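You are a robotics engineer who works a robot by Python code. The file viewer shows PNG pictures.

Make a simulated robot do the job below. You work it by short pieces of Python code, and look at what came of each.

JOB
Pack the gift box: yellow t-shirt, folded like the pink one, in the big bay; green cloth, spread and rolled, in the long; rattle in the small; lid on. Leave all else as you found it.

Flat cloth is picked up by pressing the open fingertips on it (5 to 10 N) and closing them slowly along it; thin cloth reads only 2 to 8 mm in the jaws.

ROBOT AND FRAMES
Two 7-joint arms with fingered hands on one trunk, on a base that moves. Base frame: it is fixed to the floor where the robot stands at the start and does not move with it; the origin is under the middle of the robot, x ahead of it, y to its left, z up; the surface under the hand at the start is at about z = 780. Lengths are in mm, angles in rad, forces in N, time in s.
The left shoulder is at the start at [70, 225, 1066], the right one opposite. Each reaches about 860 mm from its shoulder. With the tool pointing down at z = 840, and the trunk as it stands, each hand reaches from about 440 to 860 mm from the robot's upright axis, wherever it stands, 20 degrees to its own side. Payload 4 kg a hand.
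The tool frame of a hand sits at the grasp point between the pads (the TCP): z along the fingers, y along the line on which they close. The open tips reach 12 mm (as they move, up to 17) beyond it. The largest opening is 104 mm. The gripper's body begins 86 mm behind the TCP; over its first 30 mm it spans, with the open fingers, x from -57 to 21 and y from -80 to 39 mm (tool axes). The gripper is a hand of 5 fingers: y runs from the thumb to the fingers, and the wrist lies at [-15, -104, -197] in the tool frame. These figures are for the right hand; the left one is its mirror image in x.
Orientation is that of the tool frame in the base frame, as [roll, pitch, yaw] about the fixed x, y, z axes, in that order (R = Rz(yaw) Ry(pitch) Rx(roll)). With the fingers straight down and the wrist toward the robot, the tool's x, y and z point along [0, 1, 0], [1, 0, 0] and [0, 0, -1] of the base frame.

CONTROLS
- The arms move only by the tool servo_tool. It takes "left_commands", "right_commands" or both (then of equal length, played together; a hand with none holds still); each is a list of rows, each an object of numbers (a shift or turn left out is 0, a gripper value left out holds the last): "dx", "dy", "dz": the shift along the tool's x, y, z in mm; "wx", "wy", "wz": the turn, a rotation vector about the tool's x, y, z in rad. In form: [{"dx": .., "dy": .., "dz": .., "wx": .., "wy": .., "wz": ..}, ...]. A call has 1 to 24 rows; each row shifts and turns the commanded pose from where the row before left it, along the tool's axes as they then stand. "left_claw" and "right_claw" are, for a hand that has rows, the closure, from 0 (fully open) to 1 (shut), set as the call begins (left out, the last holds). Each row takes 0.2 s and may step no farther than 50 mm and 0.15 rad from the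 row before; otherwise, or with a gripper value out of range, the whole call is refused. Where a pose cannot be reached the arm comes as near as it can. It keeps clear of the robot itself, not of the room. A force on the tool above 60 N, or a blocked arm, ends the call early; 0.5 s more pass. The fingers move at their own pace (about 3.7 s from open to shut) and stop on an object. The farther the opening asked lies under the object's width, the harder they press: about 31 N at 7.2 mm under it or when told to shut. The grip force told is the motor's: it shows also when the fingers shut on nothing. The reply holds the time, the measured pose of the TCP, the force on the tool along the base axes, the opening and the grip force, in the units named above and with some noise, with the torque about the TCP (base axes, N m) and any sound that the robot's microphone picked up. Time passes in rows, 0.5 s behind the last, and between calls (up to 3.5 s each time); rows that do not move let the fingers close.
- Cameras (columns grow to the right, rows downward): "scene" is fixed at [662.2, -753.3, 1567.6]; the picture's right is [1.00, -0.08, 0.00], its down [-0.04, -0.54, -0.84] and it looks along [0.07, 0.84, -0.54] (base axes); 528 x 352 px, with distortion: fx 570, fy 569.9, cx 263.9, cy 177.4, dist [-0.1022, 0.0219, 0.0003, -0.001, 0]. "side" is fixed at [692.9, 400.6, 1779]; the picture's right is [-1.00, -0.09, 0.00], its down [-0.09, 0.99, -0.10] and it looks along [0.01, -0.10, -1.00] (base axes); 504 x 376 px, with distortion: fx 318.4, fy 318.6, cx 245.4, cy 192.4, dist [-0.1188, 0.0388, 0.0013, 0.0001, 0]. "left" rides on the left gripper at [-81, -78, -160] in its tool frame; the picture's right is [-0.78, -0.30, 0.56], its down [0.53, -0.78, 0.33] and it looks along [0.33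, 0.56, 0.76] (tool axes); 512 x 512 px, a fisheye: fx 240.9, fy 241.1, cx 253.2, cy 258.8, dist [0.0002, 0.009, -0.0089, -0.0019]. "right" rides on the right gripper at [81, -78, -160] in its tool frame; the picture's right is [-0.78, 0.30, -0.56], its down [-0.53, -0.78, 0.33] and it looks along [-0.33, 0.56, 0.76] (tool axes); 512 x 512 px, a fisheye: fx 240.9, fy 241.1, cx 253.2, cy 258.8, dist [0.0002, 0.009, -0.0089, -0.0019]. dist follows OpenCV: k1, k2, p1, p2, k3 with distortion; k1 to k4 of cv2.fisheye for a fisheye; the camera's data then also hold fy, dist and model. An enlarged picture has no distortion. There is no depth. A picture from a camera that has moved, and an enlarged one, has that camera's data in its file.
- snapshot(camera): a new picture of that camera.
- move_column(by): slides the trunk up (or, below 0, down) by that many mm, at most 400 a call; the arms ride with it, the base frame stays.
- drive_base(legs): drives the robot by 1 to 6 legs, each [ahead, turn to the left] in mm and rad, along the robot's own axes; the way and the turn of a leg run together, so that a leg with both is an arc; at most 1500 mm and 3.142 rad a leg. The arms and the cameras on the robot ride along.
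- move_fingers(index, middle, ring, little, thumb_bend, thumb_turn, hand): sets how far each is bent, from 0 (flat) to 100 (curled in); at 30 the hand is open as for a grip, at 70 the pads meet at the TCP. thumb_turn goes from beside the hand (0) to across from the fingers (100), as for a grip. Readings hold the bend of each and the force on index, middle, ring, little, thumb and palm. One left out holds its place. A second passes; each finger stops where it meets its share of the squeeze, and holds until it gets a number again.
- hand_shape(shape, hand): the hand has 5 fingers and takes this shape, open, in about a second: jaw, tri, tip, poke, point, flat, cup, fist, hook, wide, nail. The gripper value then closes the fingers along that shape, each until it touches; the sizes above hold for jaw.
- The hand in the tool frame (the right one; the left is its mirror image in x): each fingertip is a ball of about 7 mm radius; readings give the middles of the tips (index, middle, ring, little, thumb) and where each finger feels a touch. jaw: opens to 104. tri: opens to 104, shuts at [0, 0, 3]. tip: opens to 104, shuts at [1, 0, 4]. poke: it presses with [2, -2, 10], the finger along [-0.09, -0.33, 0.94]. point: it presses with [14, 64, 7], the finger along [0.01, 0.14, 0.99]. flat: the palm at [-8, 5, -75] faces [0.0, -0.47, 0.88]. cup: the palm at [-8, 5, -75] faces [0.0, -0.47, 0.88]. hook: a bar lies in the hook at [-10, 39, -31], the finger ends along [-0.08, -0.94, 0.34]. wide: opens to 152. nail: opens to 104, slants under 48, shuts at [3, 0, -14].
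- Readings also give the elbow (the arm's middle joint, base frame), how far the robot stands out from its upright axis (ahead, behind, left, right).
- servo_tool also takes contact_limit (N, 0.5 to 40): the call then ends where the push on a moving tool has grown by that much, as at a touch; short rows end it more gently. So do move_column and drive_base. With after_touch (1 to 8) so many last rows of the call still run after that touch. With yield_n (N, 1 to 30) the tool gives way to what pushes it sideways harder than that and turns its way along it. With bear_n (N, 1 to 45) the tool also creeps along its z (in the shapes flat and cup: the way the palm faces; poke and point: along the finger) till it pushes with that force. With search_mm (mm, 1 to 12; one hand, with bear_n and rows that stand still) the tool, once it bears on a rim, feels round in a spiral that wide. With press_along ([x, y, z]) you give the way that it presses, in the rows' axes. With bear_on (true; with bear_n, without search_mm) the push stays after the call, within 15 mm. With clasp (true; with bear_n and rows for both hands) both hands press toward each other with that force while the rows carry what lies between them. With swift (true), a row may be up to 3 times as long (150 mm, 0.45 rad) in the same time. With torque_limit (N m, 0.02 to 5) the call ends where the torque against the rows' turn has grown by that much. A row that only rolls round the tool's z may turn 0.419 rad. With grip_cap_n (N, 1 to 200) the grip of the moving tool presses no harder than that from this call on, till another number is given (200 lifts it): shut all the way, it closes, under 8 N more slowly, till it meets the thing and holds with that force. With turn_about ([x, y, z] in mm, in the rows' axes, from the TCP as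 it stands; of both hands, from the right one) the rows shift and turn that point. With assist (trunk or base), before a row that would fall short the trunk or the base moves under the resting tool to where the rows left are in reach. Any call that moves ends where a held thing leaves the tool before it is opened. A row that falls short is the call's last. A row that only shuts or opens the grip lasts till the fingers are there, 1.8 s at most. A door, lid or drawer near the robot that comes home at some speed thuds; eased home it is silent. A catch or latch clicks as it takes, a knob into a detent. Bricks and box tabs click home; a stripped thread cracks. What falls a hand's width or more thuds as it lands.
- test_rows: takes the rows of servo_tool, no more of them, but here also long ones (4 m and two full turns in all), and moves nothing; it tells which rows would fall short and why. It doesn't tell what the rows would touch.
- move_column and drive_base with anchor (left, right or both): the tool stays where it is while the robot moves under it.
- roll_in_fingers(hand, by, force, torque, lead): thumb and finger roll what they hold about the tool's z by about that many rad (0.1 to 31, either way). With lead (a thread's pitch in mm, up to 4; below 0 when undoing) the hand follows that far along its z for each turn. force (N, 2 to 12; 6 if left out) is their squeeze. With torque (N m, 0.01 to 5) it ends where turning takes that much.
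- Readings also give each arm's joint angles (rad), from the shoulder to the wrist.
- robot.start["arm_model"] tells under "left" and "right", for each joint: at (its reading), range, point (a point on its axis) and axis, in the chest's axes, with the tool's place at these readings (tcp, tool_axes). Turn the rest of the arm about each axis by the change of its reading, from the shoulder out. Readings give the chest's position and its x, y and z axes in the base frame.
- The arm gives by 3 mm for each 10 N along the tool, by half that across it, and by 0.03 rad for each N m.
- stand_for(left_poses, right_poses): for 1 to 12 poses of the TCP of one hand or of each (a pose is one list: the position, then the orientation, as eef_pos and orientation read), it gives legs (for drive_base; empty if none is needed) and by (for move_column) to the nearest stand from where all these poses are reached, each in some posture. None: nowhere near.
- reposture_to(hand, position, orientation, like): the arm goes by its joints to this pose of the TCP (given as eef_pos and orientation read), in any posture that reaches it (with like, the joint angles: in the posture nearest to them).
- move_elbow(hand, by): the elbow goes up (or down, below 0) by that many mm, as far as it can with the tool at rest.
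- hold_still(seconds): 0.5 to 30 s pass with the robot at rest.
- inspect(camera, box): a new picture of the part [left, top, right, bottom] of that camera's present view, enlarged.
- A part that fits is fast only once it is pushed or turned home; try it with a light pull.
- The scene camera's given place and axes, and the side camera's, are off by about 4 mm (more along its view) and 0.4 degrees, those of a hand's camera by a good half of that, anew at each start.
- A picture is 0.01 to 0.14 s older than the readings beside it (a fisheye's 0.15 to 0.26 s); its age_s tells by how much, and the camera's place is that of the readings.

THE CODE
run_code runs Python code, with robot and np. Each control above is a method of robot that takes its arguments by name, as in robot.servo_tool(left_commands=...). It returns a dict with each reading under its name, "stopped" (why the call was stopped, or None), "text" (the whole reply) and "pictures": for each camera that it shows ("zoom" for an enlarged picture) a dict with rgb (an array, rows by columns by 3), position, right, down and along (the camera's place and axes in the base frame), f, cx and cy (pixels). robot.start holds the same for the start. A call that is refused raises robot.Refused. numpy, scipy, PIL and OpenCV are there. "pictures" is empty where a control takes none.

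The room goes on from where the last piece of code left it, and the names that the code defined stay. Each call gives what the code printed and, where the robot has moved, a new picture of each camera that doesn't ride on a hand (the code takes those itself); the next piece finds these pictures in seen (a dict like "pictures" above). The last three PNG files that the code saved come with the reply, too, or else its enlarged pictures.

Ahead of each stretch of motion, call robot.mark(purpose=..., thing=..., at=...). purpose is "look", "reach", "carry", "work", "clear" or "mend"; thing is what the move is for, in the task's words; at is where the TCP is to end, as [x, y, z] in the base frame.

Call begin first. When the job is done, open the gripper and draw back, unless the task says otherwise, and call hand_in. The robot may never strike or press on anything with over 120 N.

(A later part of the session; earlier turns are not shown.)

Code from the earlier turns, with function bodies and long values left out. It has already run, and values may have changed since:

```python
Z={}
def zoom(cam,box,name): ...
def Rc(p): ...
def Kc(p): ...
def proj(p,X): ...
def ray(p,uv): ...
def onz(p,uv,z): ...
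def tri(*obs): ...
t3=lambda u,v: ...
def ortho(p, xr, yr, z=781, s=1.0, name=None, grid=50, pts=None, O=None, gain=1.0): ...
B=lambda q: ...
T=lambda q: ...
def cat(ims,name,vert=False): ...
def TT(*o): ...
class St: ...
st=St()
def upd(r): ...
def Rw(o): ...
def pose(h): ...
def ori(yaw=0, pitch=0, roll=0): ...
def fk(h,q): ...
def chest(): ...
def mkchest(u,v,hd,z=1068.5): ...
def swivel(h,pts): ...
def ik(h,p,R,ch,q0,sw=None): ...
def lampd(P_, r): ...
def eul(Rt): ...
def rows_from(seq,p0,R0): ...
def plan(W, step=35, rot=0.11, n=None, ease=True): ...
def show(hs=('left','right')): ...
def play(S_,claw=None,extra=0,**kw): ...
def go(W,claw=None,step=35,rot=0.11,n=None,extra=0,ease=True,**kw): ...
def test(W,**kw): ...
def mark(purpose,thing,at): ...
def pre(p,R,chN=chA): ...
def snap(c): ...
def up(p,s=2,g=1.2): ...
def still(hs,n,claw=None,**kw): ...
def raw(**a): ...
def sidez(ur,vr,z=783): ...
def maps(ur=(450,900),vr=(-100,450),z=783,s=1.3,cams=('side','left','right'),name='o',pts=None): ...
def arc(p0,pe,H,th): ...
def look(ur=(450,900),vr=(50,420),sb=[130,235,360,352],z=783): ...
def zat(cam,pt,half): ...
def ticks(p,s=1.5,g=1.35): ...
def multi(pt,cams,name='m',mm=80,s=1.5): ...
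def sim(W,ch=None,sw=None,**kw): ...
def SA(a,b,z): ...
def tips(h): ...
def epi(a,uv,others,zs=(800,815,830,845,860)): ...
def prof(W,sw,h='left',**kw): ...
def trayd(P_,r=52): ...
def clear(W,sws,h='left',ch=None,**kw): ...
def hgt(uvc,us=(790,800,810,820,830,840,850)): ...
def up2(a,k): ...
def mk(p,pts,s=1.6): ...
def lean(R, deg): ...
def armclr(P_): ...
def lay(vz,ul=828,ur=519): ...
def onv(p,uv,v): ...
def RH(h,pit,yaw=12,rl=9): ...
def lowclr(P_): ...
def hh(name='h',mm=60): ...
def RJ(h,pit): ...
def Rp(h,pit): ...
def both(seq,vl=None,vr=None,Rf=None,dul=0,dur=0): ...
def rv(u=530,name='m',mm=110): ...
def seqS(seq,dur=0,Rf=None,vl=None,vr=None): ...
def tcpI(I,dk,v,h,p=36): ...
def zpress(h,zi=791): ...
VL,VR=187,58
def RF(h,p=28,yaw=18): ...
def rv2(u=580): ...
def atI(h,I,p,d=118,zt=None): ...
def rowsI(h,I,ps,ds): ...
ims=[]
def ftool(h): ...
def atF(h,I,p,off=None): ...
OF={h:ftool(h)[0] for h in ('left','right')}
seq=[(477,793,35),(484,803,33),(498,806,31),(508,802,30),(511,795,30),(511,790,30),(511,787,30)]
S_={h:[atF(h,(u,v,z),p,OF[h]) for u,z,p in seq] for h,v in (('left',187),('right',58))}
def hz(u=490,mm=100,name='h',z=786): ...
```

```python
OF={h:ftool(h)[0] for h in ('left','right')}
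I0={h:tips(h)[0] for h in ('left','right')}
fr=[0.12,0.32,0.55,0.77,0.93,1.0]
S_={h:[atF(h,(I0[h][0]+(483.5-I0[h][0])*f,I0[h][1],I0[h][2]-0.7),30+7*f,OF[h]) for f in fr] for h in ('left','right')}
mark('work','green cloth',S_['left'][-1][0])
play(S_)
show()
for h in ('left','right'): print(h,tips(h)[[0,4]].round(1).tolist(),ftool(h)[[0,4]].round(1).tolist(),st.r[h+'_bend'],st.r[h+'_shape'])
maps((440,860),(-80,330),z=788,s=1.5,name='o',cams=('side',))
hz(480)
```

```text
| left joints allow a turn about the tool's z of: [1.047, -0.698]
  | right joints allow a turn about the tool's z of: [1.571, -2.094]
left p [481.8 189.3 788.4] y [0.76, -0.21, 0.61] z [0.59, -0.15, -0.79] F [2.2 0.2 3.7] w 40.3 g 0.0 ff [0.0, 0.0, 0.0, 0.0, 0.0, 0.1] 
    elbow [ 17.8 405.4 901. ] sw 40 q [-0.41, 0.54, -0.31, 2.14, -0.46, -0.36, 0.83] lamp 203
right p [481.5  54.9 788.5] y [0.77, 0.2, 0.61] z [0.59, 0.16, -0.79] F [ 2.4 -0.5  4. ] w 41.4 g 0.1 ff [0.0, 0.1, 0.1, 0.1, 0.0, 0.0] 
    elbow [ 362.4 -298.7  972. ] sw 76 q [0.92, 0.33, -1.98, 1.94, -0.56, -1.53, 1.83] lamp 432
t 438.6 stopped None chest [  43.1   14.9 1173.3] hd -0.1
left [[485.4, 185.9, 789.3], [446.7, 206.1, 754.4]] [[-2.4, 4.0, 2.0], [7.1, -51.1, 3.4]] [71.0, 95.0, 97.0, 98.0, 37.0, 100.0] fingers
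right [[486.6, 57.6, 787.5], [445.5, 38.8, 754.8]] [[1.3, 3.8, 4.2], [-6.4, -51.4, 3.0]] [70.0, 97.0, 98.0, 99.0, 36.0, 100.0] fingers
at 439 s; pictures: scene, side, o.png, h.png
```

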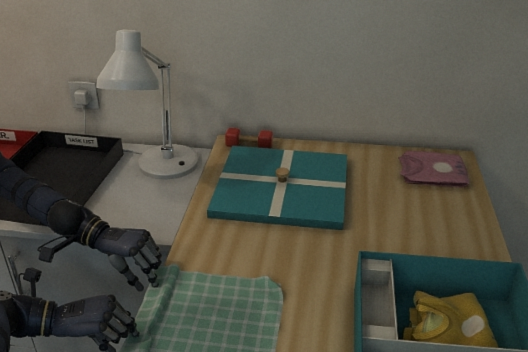

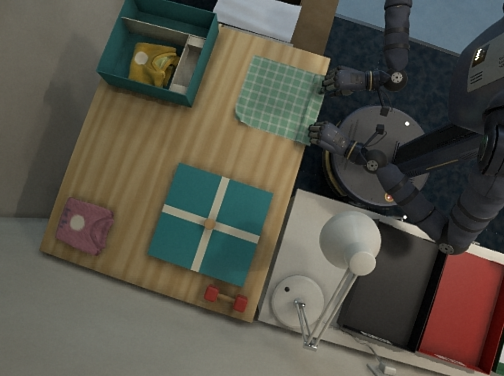

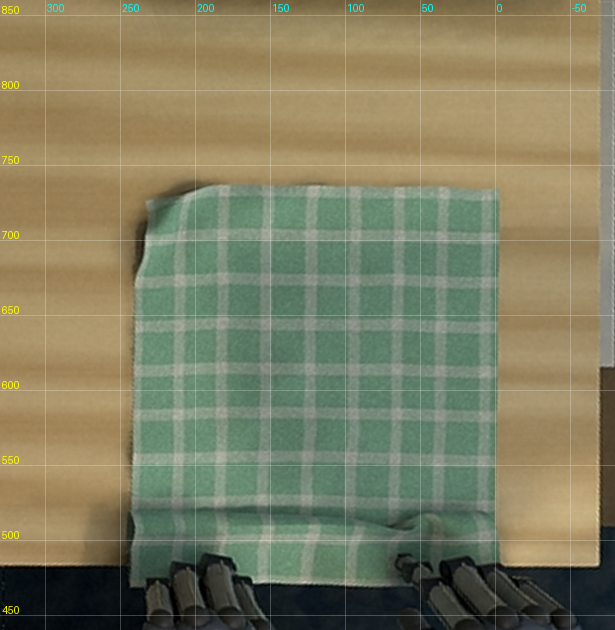

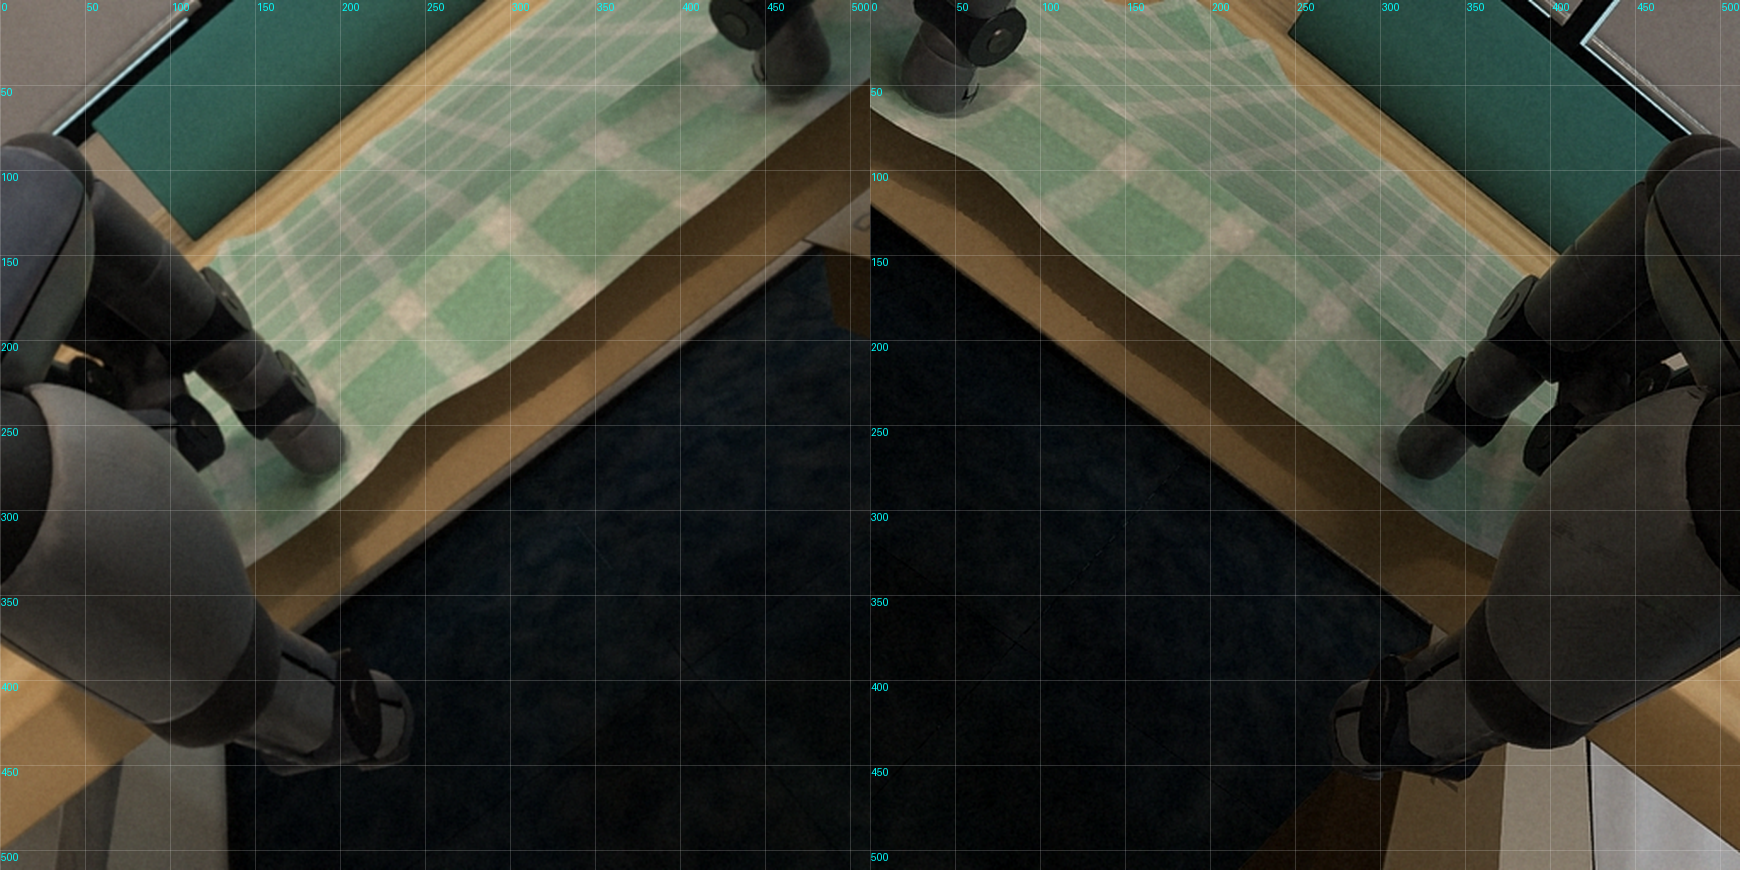

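```python
def shiftS(d,n,hs=('left','right')):
    return {h:[(pose(h)[0]+np.array(d,float)*(k+1)/n,pose(h)[1]) for k in range(n)] for h in hs}
play(shiftS((-3.5,0,0),2),claw={'left':1.0,'right':1.0},extra=9,grip_cap_n=8)
show()
for h in ('left','right'): print(h,tips(h)[[0,4]].round(1).tolist(),ftool(h)[[0,4]].round(1).tolist(),st.r[h+'_bend'],st.r[h+'_shape'])
hz(480,80)
```

```text
| left joints allow a turn about the tool's z of: [1.047, -0.698]
  | right joints allow a turn about the tool's z of: [1.571, -2.094]
left p [478.1 189.  787.1] y [0.76, -0.21, 0.61] z [0.59, -0.15, -0.79] F [ 1.6 -0.4  0.6] w 4.6 g 0.0 ff [0.1, 0.1, 0.0, 0.1, 0.0, 0.0] 
    elbow [ 14.1 403.6 901. ] sw 40 q [-0.42, 0.54, -0.31, 2.14, -0.47, -0.36, 0.83] lamp 205
right p [476.3  55.1 788.6] y [0.77, 0.2, 0.61] z [0.59, 0.16, -0.79] F [-1.5 -0.6  5.5] w 0.0 g 7.9 ff [0.0, 0.0, 0.0, 0.0, 0.0, 0.1] 
    elbow [ 360.4 -299.1  971. ] sw 76 q [0.92, 0.33, -1.99, 1.95, -0.56, -1.54, 1.83] lamp 433
t 441.2 stopped None chest [  42.4   15.  1173.3] hd -0.1
left [[487.1, 185.4, 789.8], [471.3, 189.6, 777.9]] [[-1.2, 9.3, 3.8], [-1.2, -10.9, 3.2]] [67.0, 93.0, 95.0, 96.0, 68.0, 100.0] tip
right [[481.3, 57.8, 787.6], [469.9, 52.9, 778.9]] [[1.3, 3.8, 4.2], [-0.5, -11.2, 3.6]] [69.0, 93.0, 95.0, 96.0, 70.0, 100.0] tip
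at 442 s; pictures: scene, side, h.png
```

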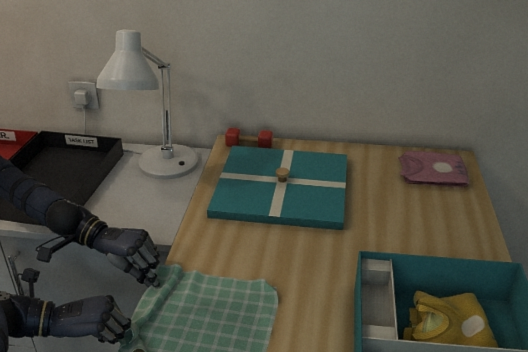

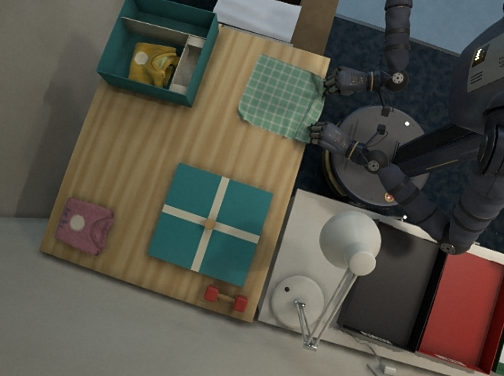

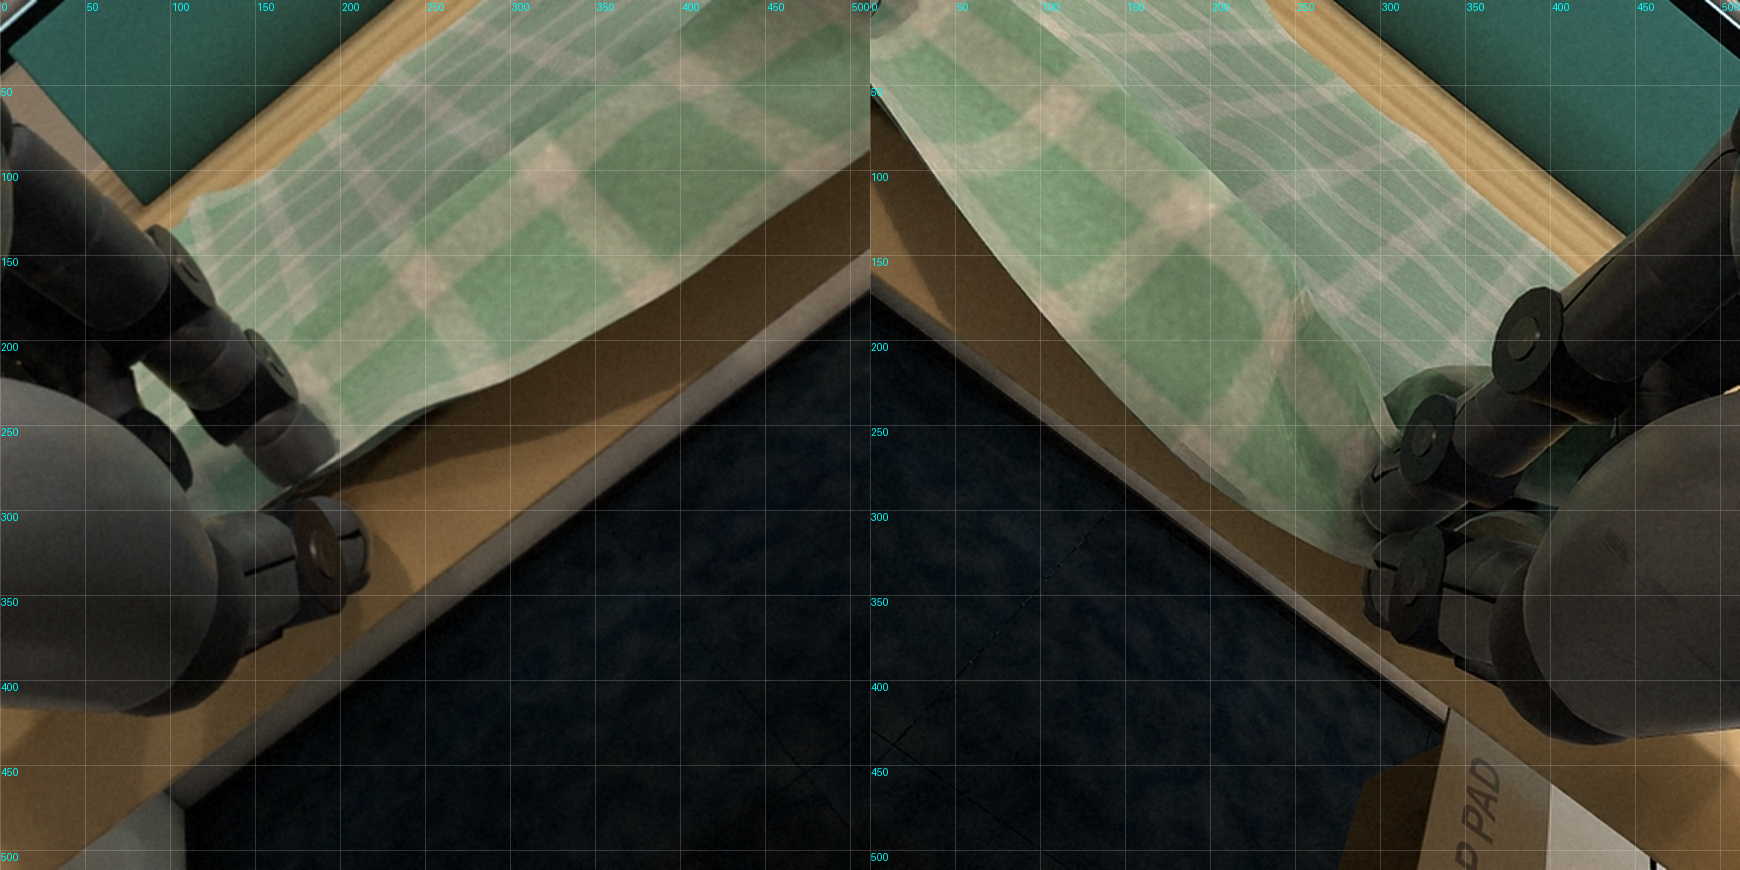

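```python
upd(robot.hold_still(seconds=0.5))
show()
for h in ('left','right'): print(h,tips(h)[[0,4]].round(1).tolist(),ftool(h)[[0,4]].round(1).tolist(),st.r[h+'_bend'],st.r[h+'_shape'])
maps((400,820),(-80,330),z=788,s=1.5,name='o')
hz(480,170)
multi((500,120,790),['scene','side'],name='m',mm=170,s=1.5)
```

```text
left p [478.5 188.9 789.1] y [0.76, -0.21, 0.61] z [0.59, -0.15, -0.79] F [2.5 0.2 3.7] w 0.0 g 8.1 ff [0.0, 0.0, 0.0, 0.1, 0.0, 0.0] 
    elbow [ 13.9 404.6 901. ] sw 40 q [-0.42, 0.54, -0.3, 2.15, -0.47, -0.36, 0.83] lamp 204
right p [476.8  54.5 788.1] y [0.77, 0.2, 0.61] z [0.59, 0.16, -0.79] F [-1.7 -0.8  4.4] w 0.0 g 8.4 ff [0.0, 0.0, 0.0, 0.1, 0.1, 0.0] 
    elbow [ 360.4 -299.1  971. ] sw 76 q [0.92, 0.33, -1.99, 1.95, -0.56, -1.54, 1.83] lamp 434
t 443.7 stopped None chest [  42.4   14.8 1173.3] hd -0.1
left [[490.0, 184.7, 790.9], [477.9, 189.4, 783.4]] [[-1.1, 10.7, 6.1], [0.3, -4.1, 4.0]] [65.0, 100.0, 100.0, 100.0, 70.0, 100.0] tip
right [[476.8, 59.2, 784.9], [473.8, 46.4, 779.8]] [[4.5, -1.0, 3.3], [-7.1, -9.0, 3.5]] [72.0, 100.0, 100.0, 100.0, 70.0, 100.0] tip
at 444 s; pictures: scene, side, o.png, h.png, m.png
```

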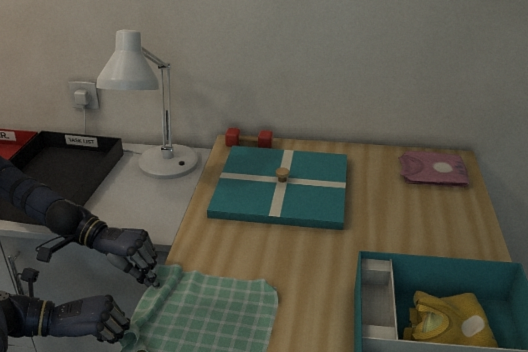

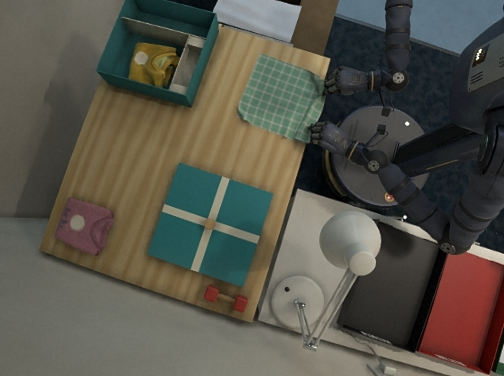

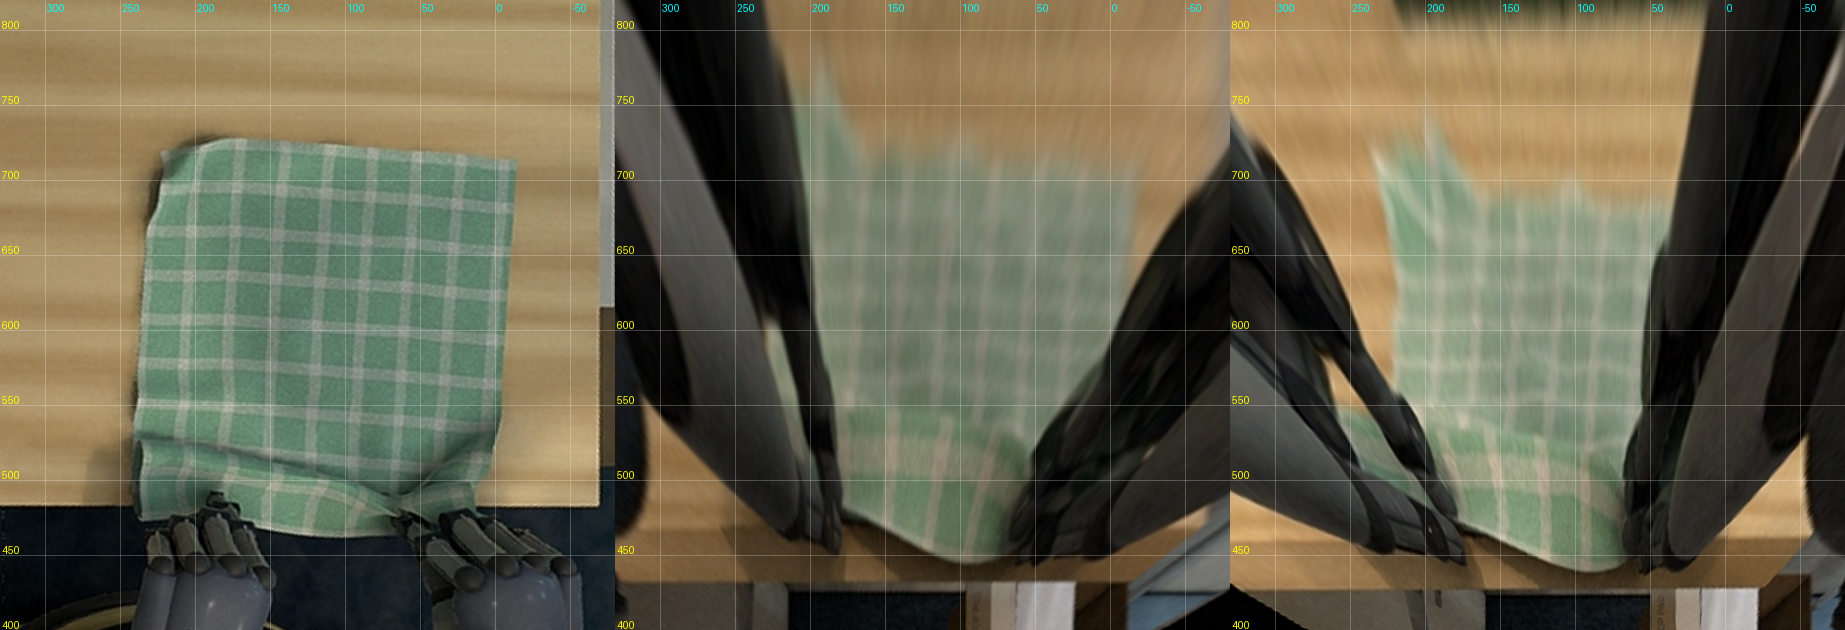

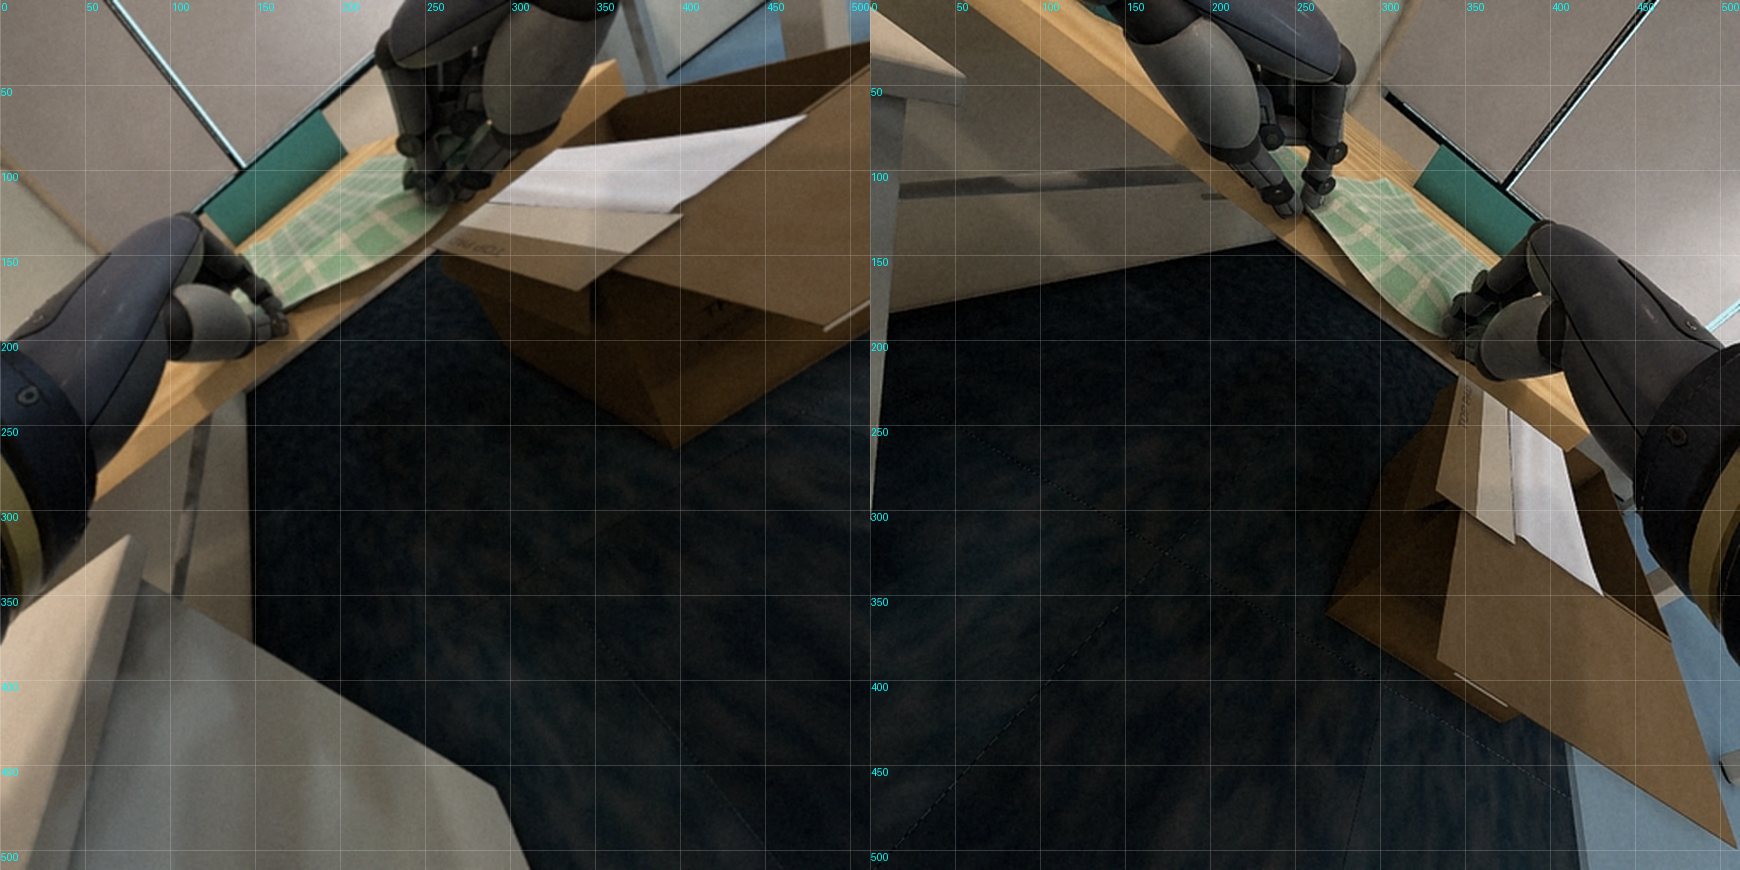

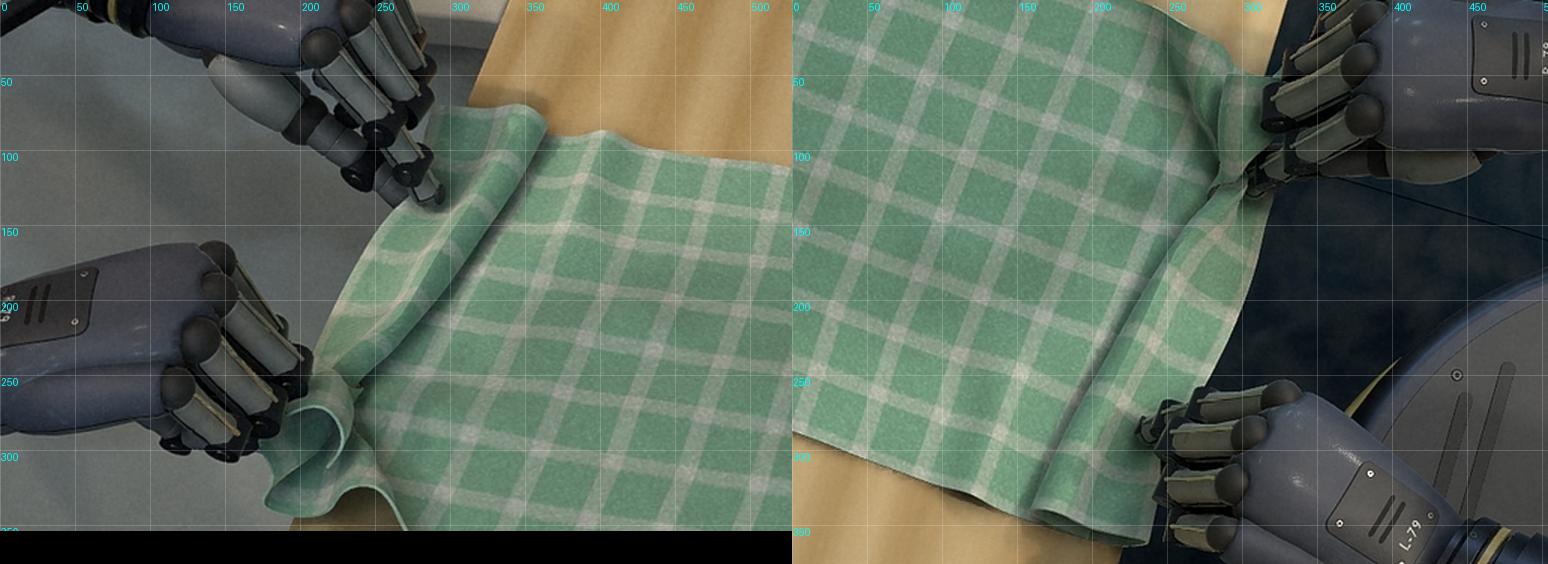

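```python
mark('mend','green cloth',(497,56,794))
pl,Rl=pose('left');pr,Rr=pose('right')
S_={'left':[(pl+np.array(d),Rl) for d in [(-1,0,2),(-4,0,2),(-8,0,1),(-12,0,0),(-14,0,-1)]],
    'right':[(pr+np.array(d),Rr) for d in [(1,0,6),(5,-1,10),(12,-2,10),(18,-2,9),(20,-2,8)]]}
play(S_)
for h in ('left','right'): print(h,tips(h)[[0,4]].round(1).tolist(),ftool(h)[[0,4]].round(1).tolist(),st.r[h+'_grip_force'])
maps((400,820),(-80,330),z=788,s=1.5,name='o',cams=('side',))
hz(480,100)
```

```text
| left joints allow a turn about the tool's z of: [1.047, -0.698]
  | right joints allow a turn about the tool's z of: [1.571, -2.094]
left [[473.5, 185.9, 788.0], [463.0, 190.1, 780.3]] [[-1.0, 9.5, 4.8], [0.3, -4.1, 4.0]] 7.8
right [[497.1, 57.3, 793.4], [494.3, 45.2, 789.0]] [[4.5, -1.0, 3.3], [-6.5, -8.3, 3.2]] 8.6
at 446 s; pictures: scene, side, o.png, h.png
```

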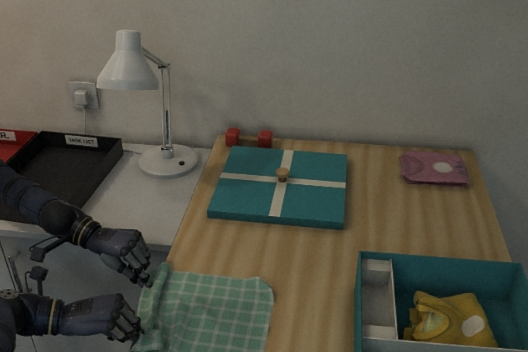

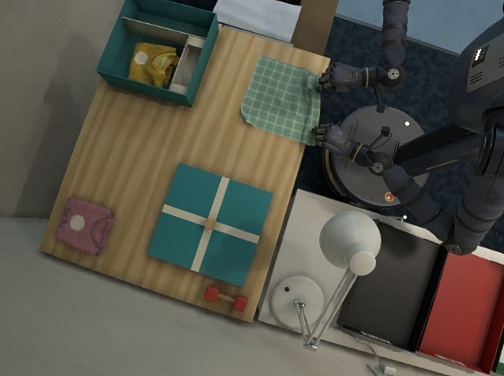

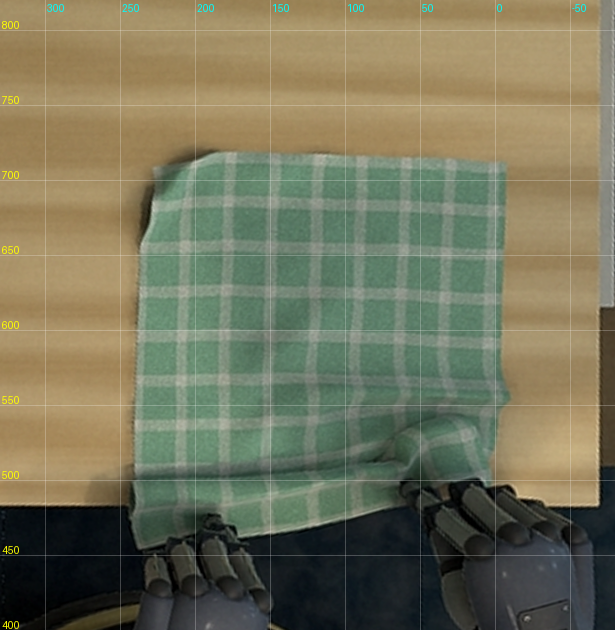

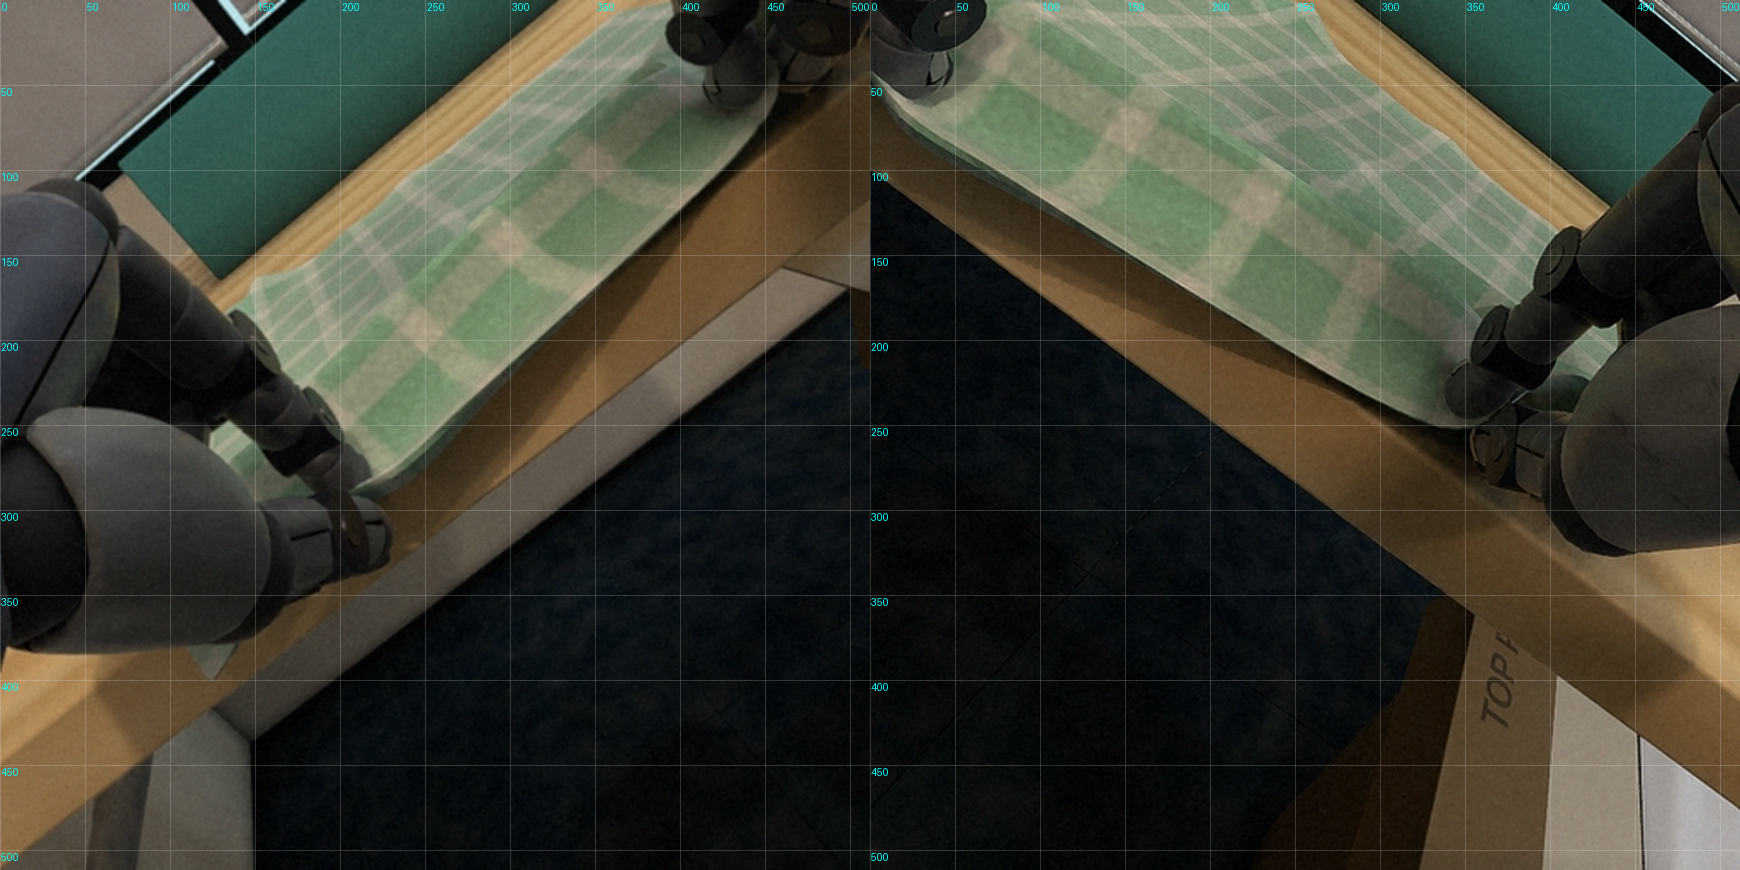

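```python
sl=[(472,811,24),(490,832,2),(518,835,-20),(543,823,-33),(562,804,-38)]
sr=[(488,813,24),(496,831,2),(517,834,-20),(538,821,-33),(556,802,-38)]
def both2(sl,sr,vl=None,vr=None):
    return {'left':[((u,vl or VL,z),Rp('left',p)) for u,z,p in sl],'right':[((u,vr or VR,z),Rp('right',p)) for u,z,p in sr]}
W=both2(sl,sr,188,55)
clear(W,[40,50,60,70],rot=0.13)
print(test(W)['text'][:300])
mark('work','green cloth',(562,188,804))
go(W,rot=0.13)
show()
for h in ('left','right'): print(h,tips(h)[[0,4]].round(1).tolist(),ftool(h)[[0,4]].round(1).tolist(),st.r[h+'_grip_force'])
maps((400,820),(-80,330),z=790,s=1.5,name='o')
multi((550,120,790),['scene','side'],name='m',mm=170,s=1.5)
```

```text
sw,lamp,low,-err [(40, 72.0, 59.0, -0.0), (50, 44.0, 83.0, -0.0), (60, 11.0, 94.0, -0.0), (70, -24.0, 103.0, -0.0)] q [0.98, 0.66, -1.11, 1.42, 1.32, -1.42, 0.56]
14 rows: every row is in reach
left fingertips at the last pose, as now bent (base frame): [[593.0, 62.0, 795.0], [627.0, 79.0, 849.0], [634.0, 94.0, 851.0], [639.0, 106.0, 853.0], [584.0, 69.0, 803.0]]
right fingertips at the last pose, as now bent (base frame): [[554.0, -55.0, 800.0], [586.0, -86.0, 846.0], [585.0, -103.0, 848.0], [585.0, -116.0, 850.0], [548.0, -67.0, 801.0]]
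every row is in reach
left fingertips at the last pose, as now bent (base frame): [[593.0, 62.0, 795.0], [627.0, 79.0, 849.0], [634.0, 94.0, 851.0], [639.0, 106.0, 853.0], [584.0, 69.0, 803.0]]
right fingertips at the last pose, as now bent (base frame): [[554.0, -55.0, 800.0], [586.0, -86.0, 846.0]
  | left joints allow a turn about the tool's z of: [1.396, -1.92]
  | right joints allow a turn about the tool's z of: [1.222, -1.396]
left p [563.2 187.3 803.2] y [0.79, -0.21, -0.58] z [-0.61, -0.16, -0.78] F [-1.1  1.6  1.3] w 0.0 g 7.9 ff [0.0, 0.0, 0.0, 0.0, 0.0, 0.1] 
    elbow [324.3 386.2 962. ] sw 47 q [0.74, 0.5, -0.67, 1.4, 1.02, -1.66, 0.44] lamp 56
right p [556.7  55.  800.2] y [0.79, 0.21, -0.58] z [-0.61, 0.15, -0.78] F [ 0.6  2.  -0.5] w 0.0 g 7.6 ff [0.0, 0.0, 0.0, 0.0, 0.0, 0.0] 
    elbow [ 415.9 -261.9 1049. ] sw 77 q [1.18, 0.22, -1.47, 1.23, 1.36, -1.26, 0.9] lamp 444
t 448.9 stopped None chest [  43.8   15.1 1172.9] hd -0.1
left [[567.7, 183.5, 794.2], [557.5, 187.8, 802.4]] [[-1.0, 9.5, 4.8], [0.3, -4.1, 4.0]] 7.9
right [[553.6, 59.6, 799.3], [549.8, 47.3, 801.0]] [[4.5, -1.0, 3.3], [-6.7, -7.5, 2.5]] 7.6
at 449 s; pictures: scene, side, o.png, m.png
```

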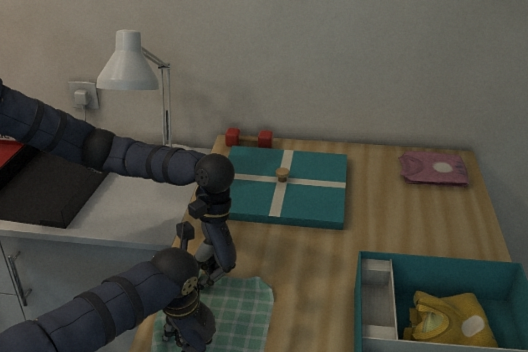

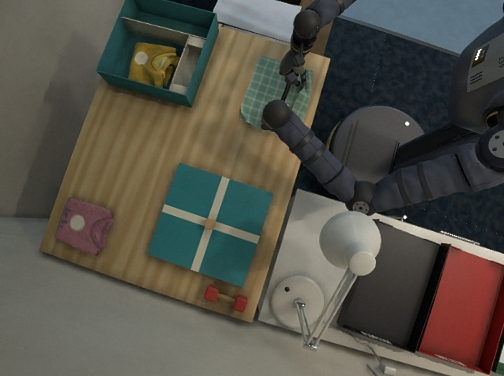

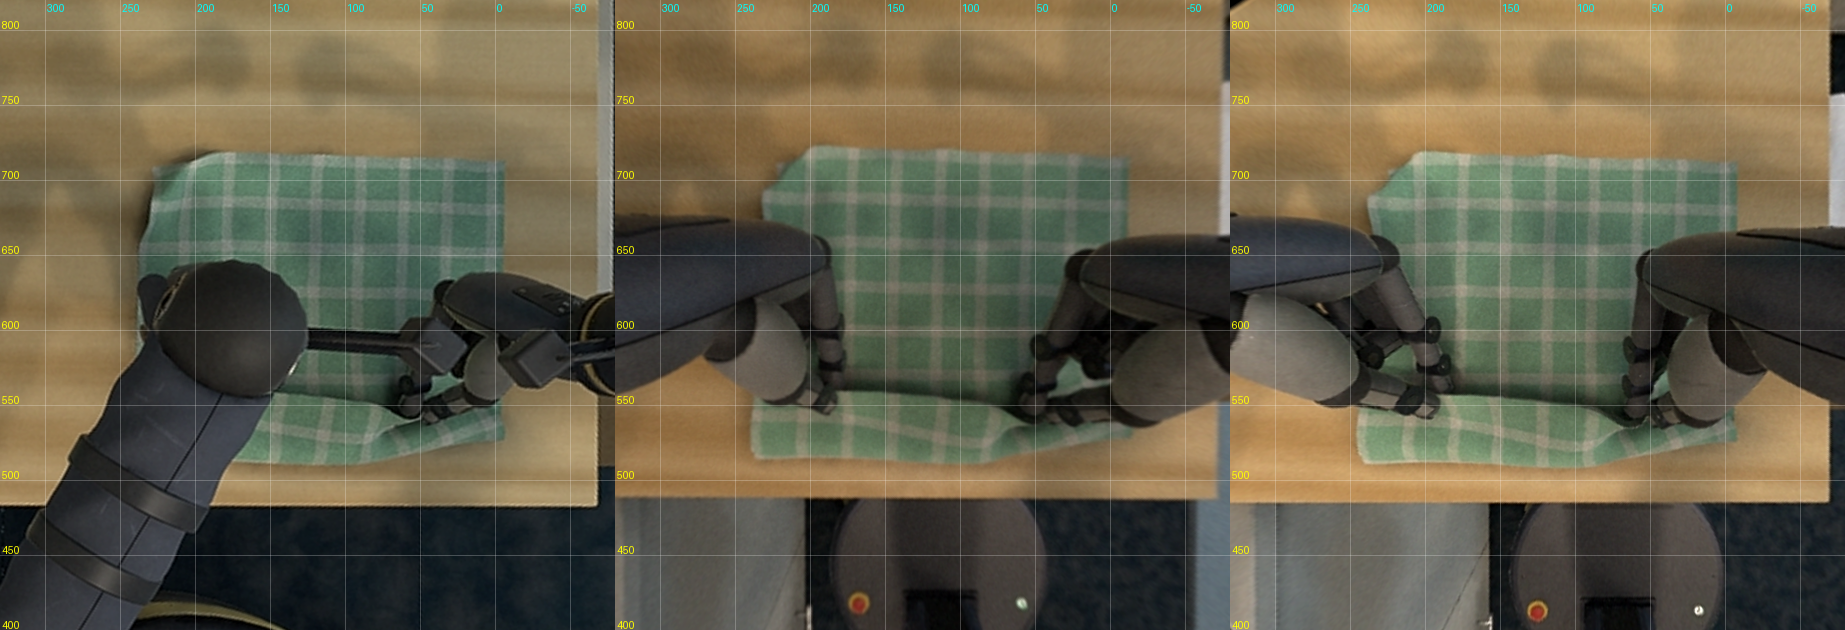

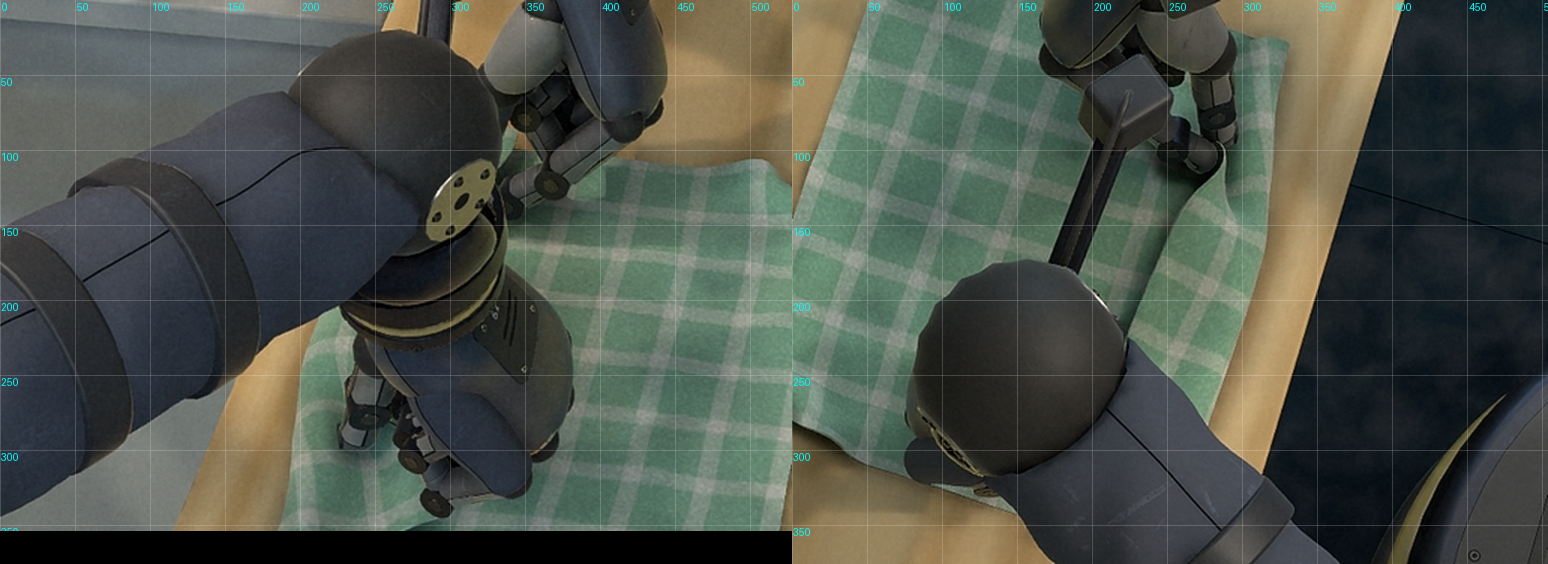

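```python
ex=[(0,0,-38),(2,2,-38),(6,3,-37),(12,6,-35),(18,11,-31),(21,19,-25),(17,28,-18),(7,33,-10),(-7,35,-2),(-22,33,6)]
def exitS(I,pe,d,vl=None,vr=None):
    S_={}
    for h in ('left','right'):
        p0=pose(h)[0]; L=[(np.array([p0[0]+du,p0[1],max(p0[2],801)+dz]),Rp(h,p)) for du,dz,p in ex]
        pf,Rf=atI(h,I[h],pe,d,4.0); a=L[-1][0]
        for fu,fz,fp in ((0.45,0.12,0.34),(0.8,0.38,0.66),(0.97,0.72,0.9),(1,1,1)):
            L.append((np.array([a[0]+(pf[0]-a[0])*fu,a[1]+(pf[1]-a[1])*fu,a[2]+(pf[2]-a[2])*fz]),Rp(h,6+(pe-6)*fp)))
        S_[h]=L
    return S_
S_=exitS({'left':(532,187,815),'right':(534,58,815)},28,76)
mark('clear','green cloth',S_['left'][-1][0])
play(S_,claw={'left':0.4,'right':0.4})
show()
for h in ('left','right'): print(h,tips(h)[[0,4]].round(1).tolist(),ftool(h)[[0,4]].round(1).tolist(),st.r[h+'_grip_force'])
maps((400,820),(-80,330),z=790,s=1.5,name='o')
multi((550,120,790),['scene','side'],name='m',mm=170,s=1.5)
hz(530,130)
```

```text
| left joints allow a turn about the tool's z of: [0.873, -1.222]
  | right joints allow a turn about the tool's z of: [1.396, -3.316]
left p [497.5 196.3 800.5] y [0.84, -0.21, 0.5] z [0.47, -0.15, -0.87] F [ 0.8 -0.3  0.4] w 62.2 g 0.1 ff [0.1, 0.0, 0.0, 0.1, 0.1, 0.2] 
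    elbow [ 75.2 453.2 920. ] sw 52 q [-0.23, 0.73, -0.42, 2.2, -0.2, -0.61, 0.83] lamp 152
right p [500.   49.2 800.1] y [0.85, 0.2, 0.49] z [0.47, 0.15, -0.87] F [ 0.5 -1.4  2.5] w 63.4 g 0.1 ff [0.1, 0.0, 0.1, 0.0, 0.1, 0.0] 
    elbow [ 372.7 -313.9  993. ] sw 78 q [0.99, 0.38, -1.89, 1.99, -0.34, -1.44, 1.78] lamp 421
t 452.2 stopped None chest [  43.3   15.1 1172.7] hd -0.1
left [[530.7, 187.5, 815.5], [465.9, 203.8, 778.5]] [[-0.6, 37.3, 4.0], [-0.1, -39.1, 3.0]] 0.1
right [[533.9, 57.6, 815.6], [468.5, 41.4, 778.3]] [[0.3, 38.0, 3.8], [-0.4, -39.0, 2.9]] 0.1
at 452 s; pictures: scene, side, o.png, m.png, h.png
```

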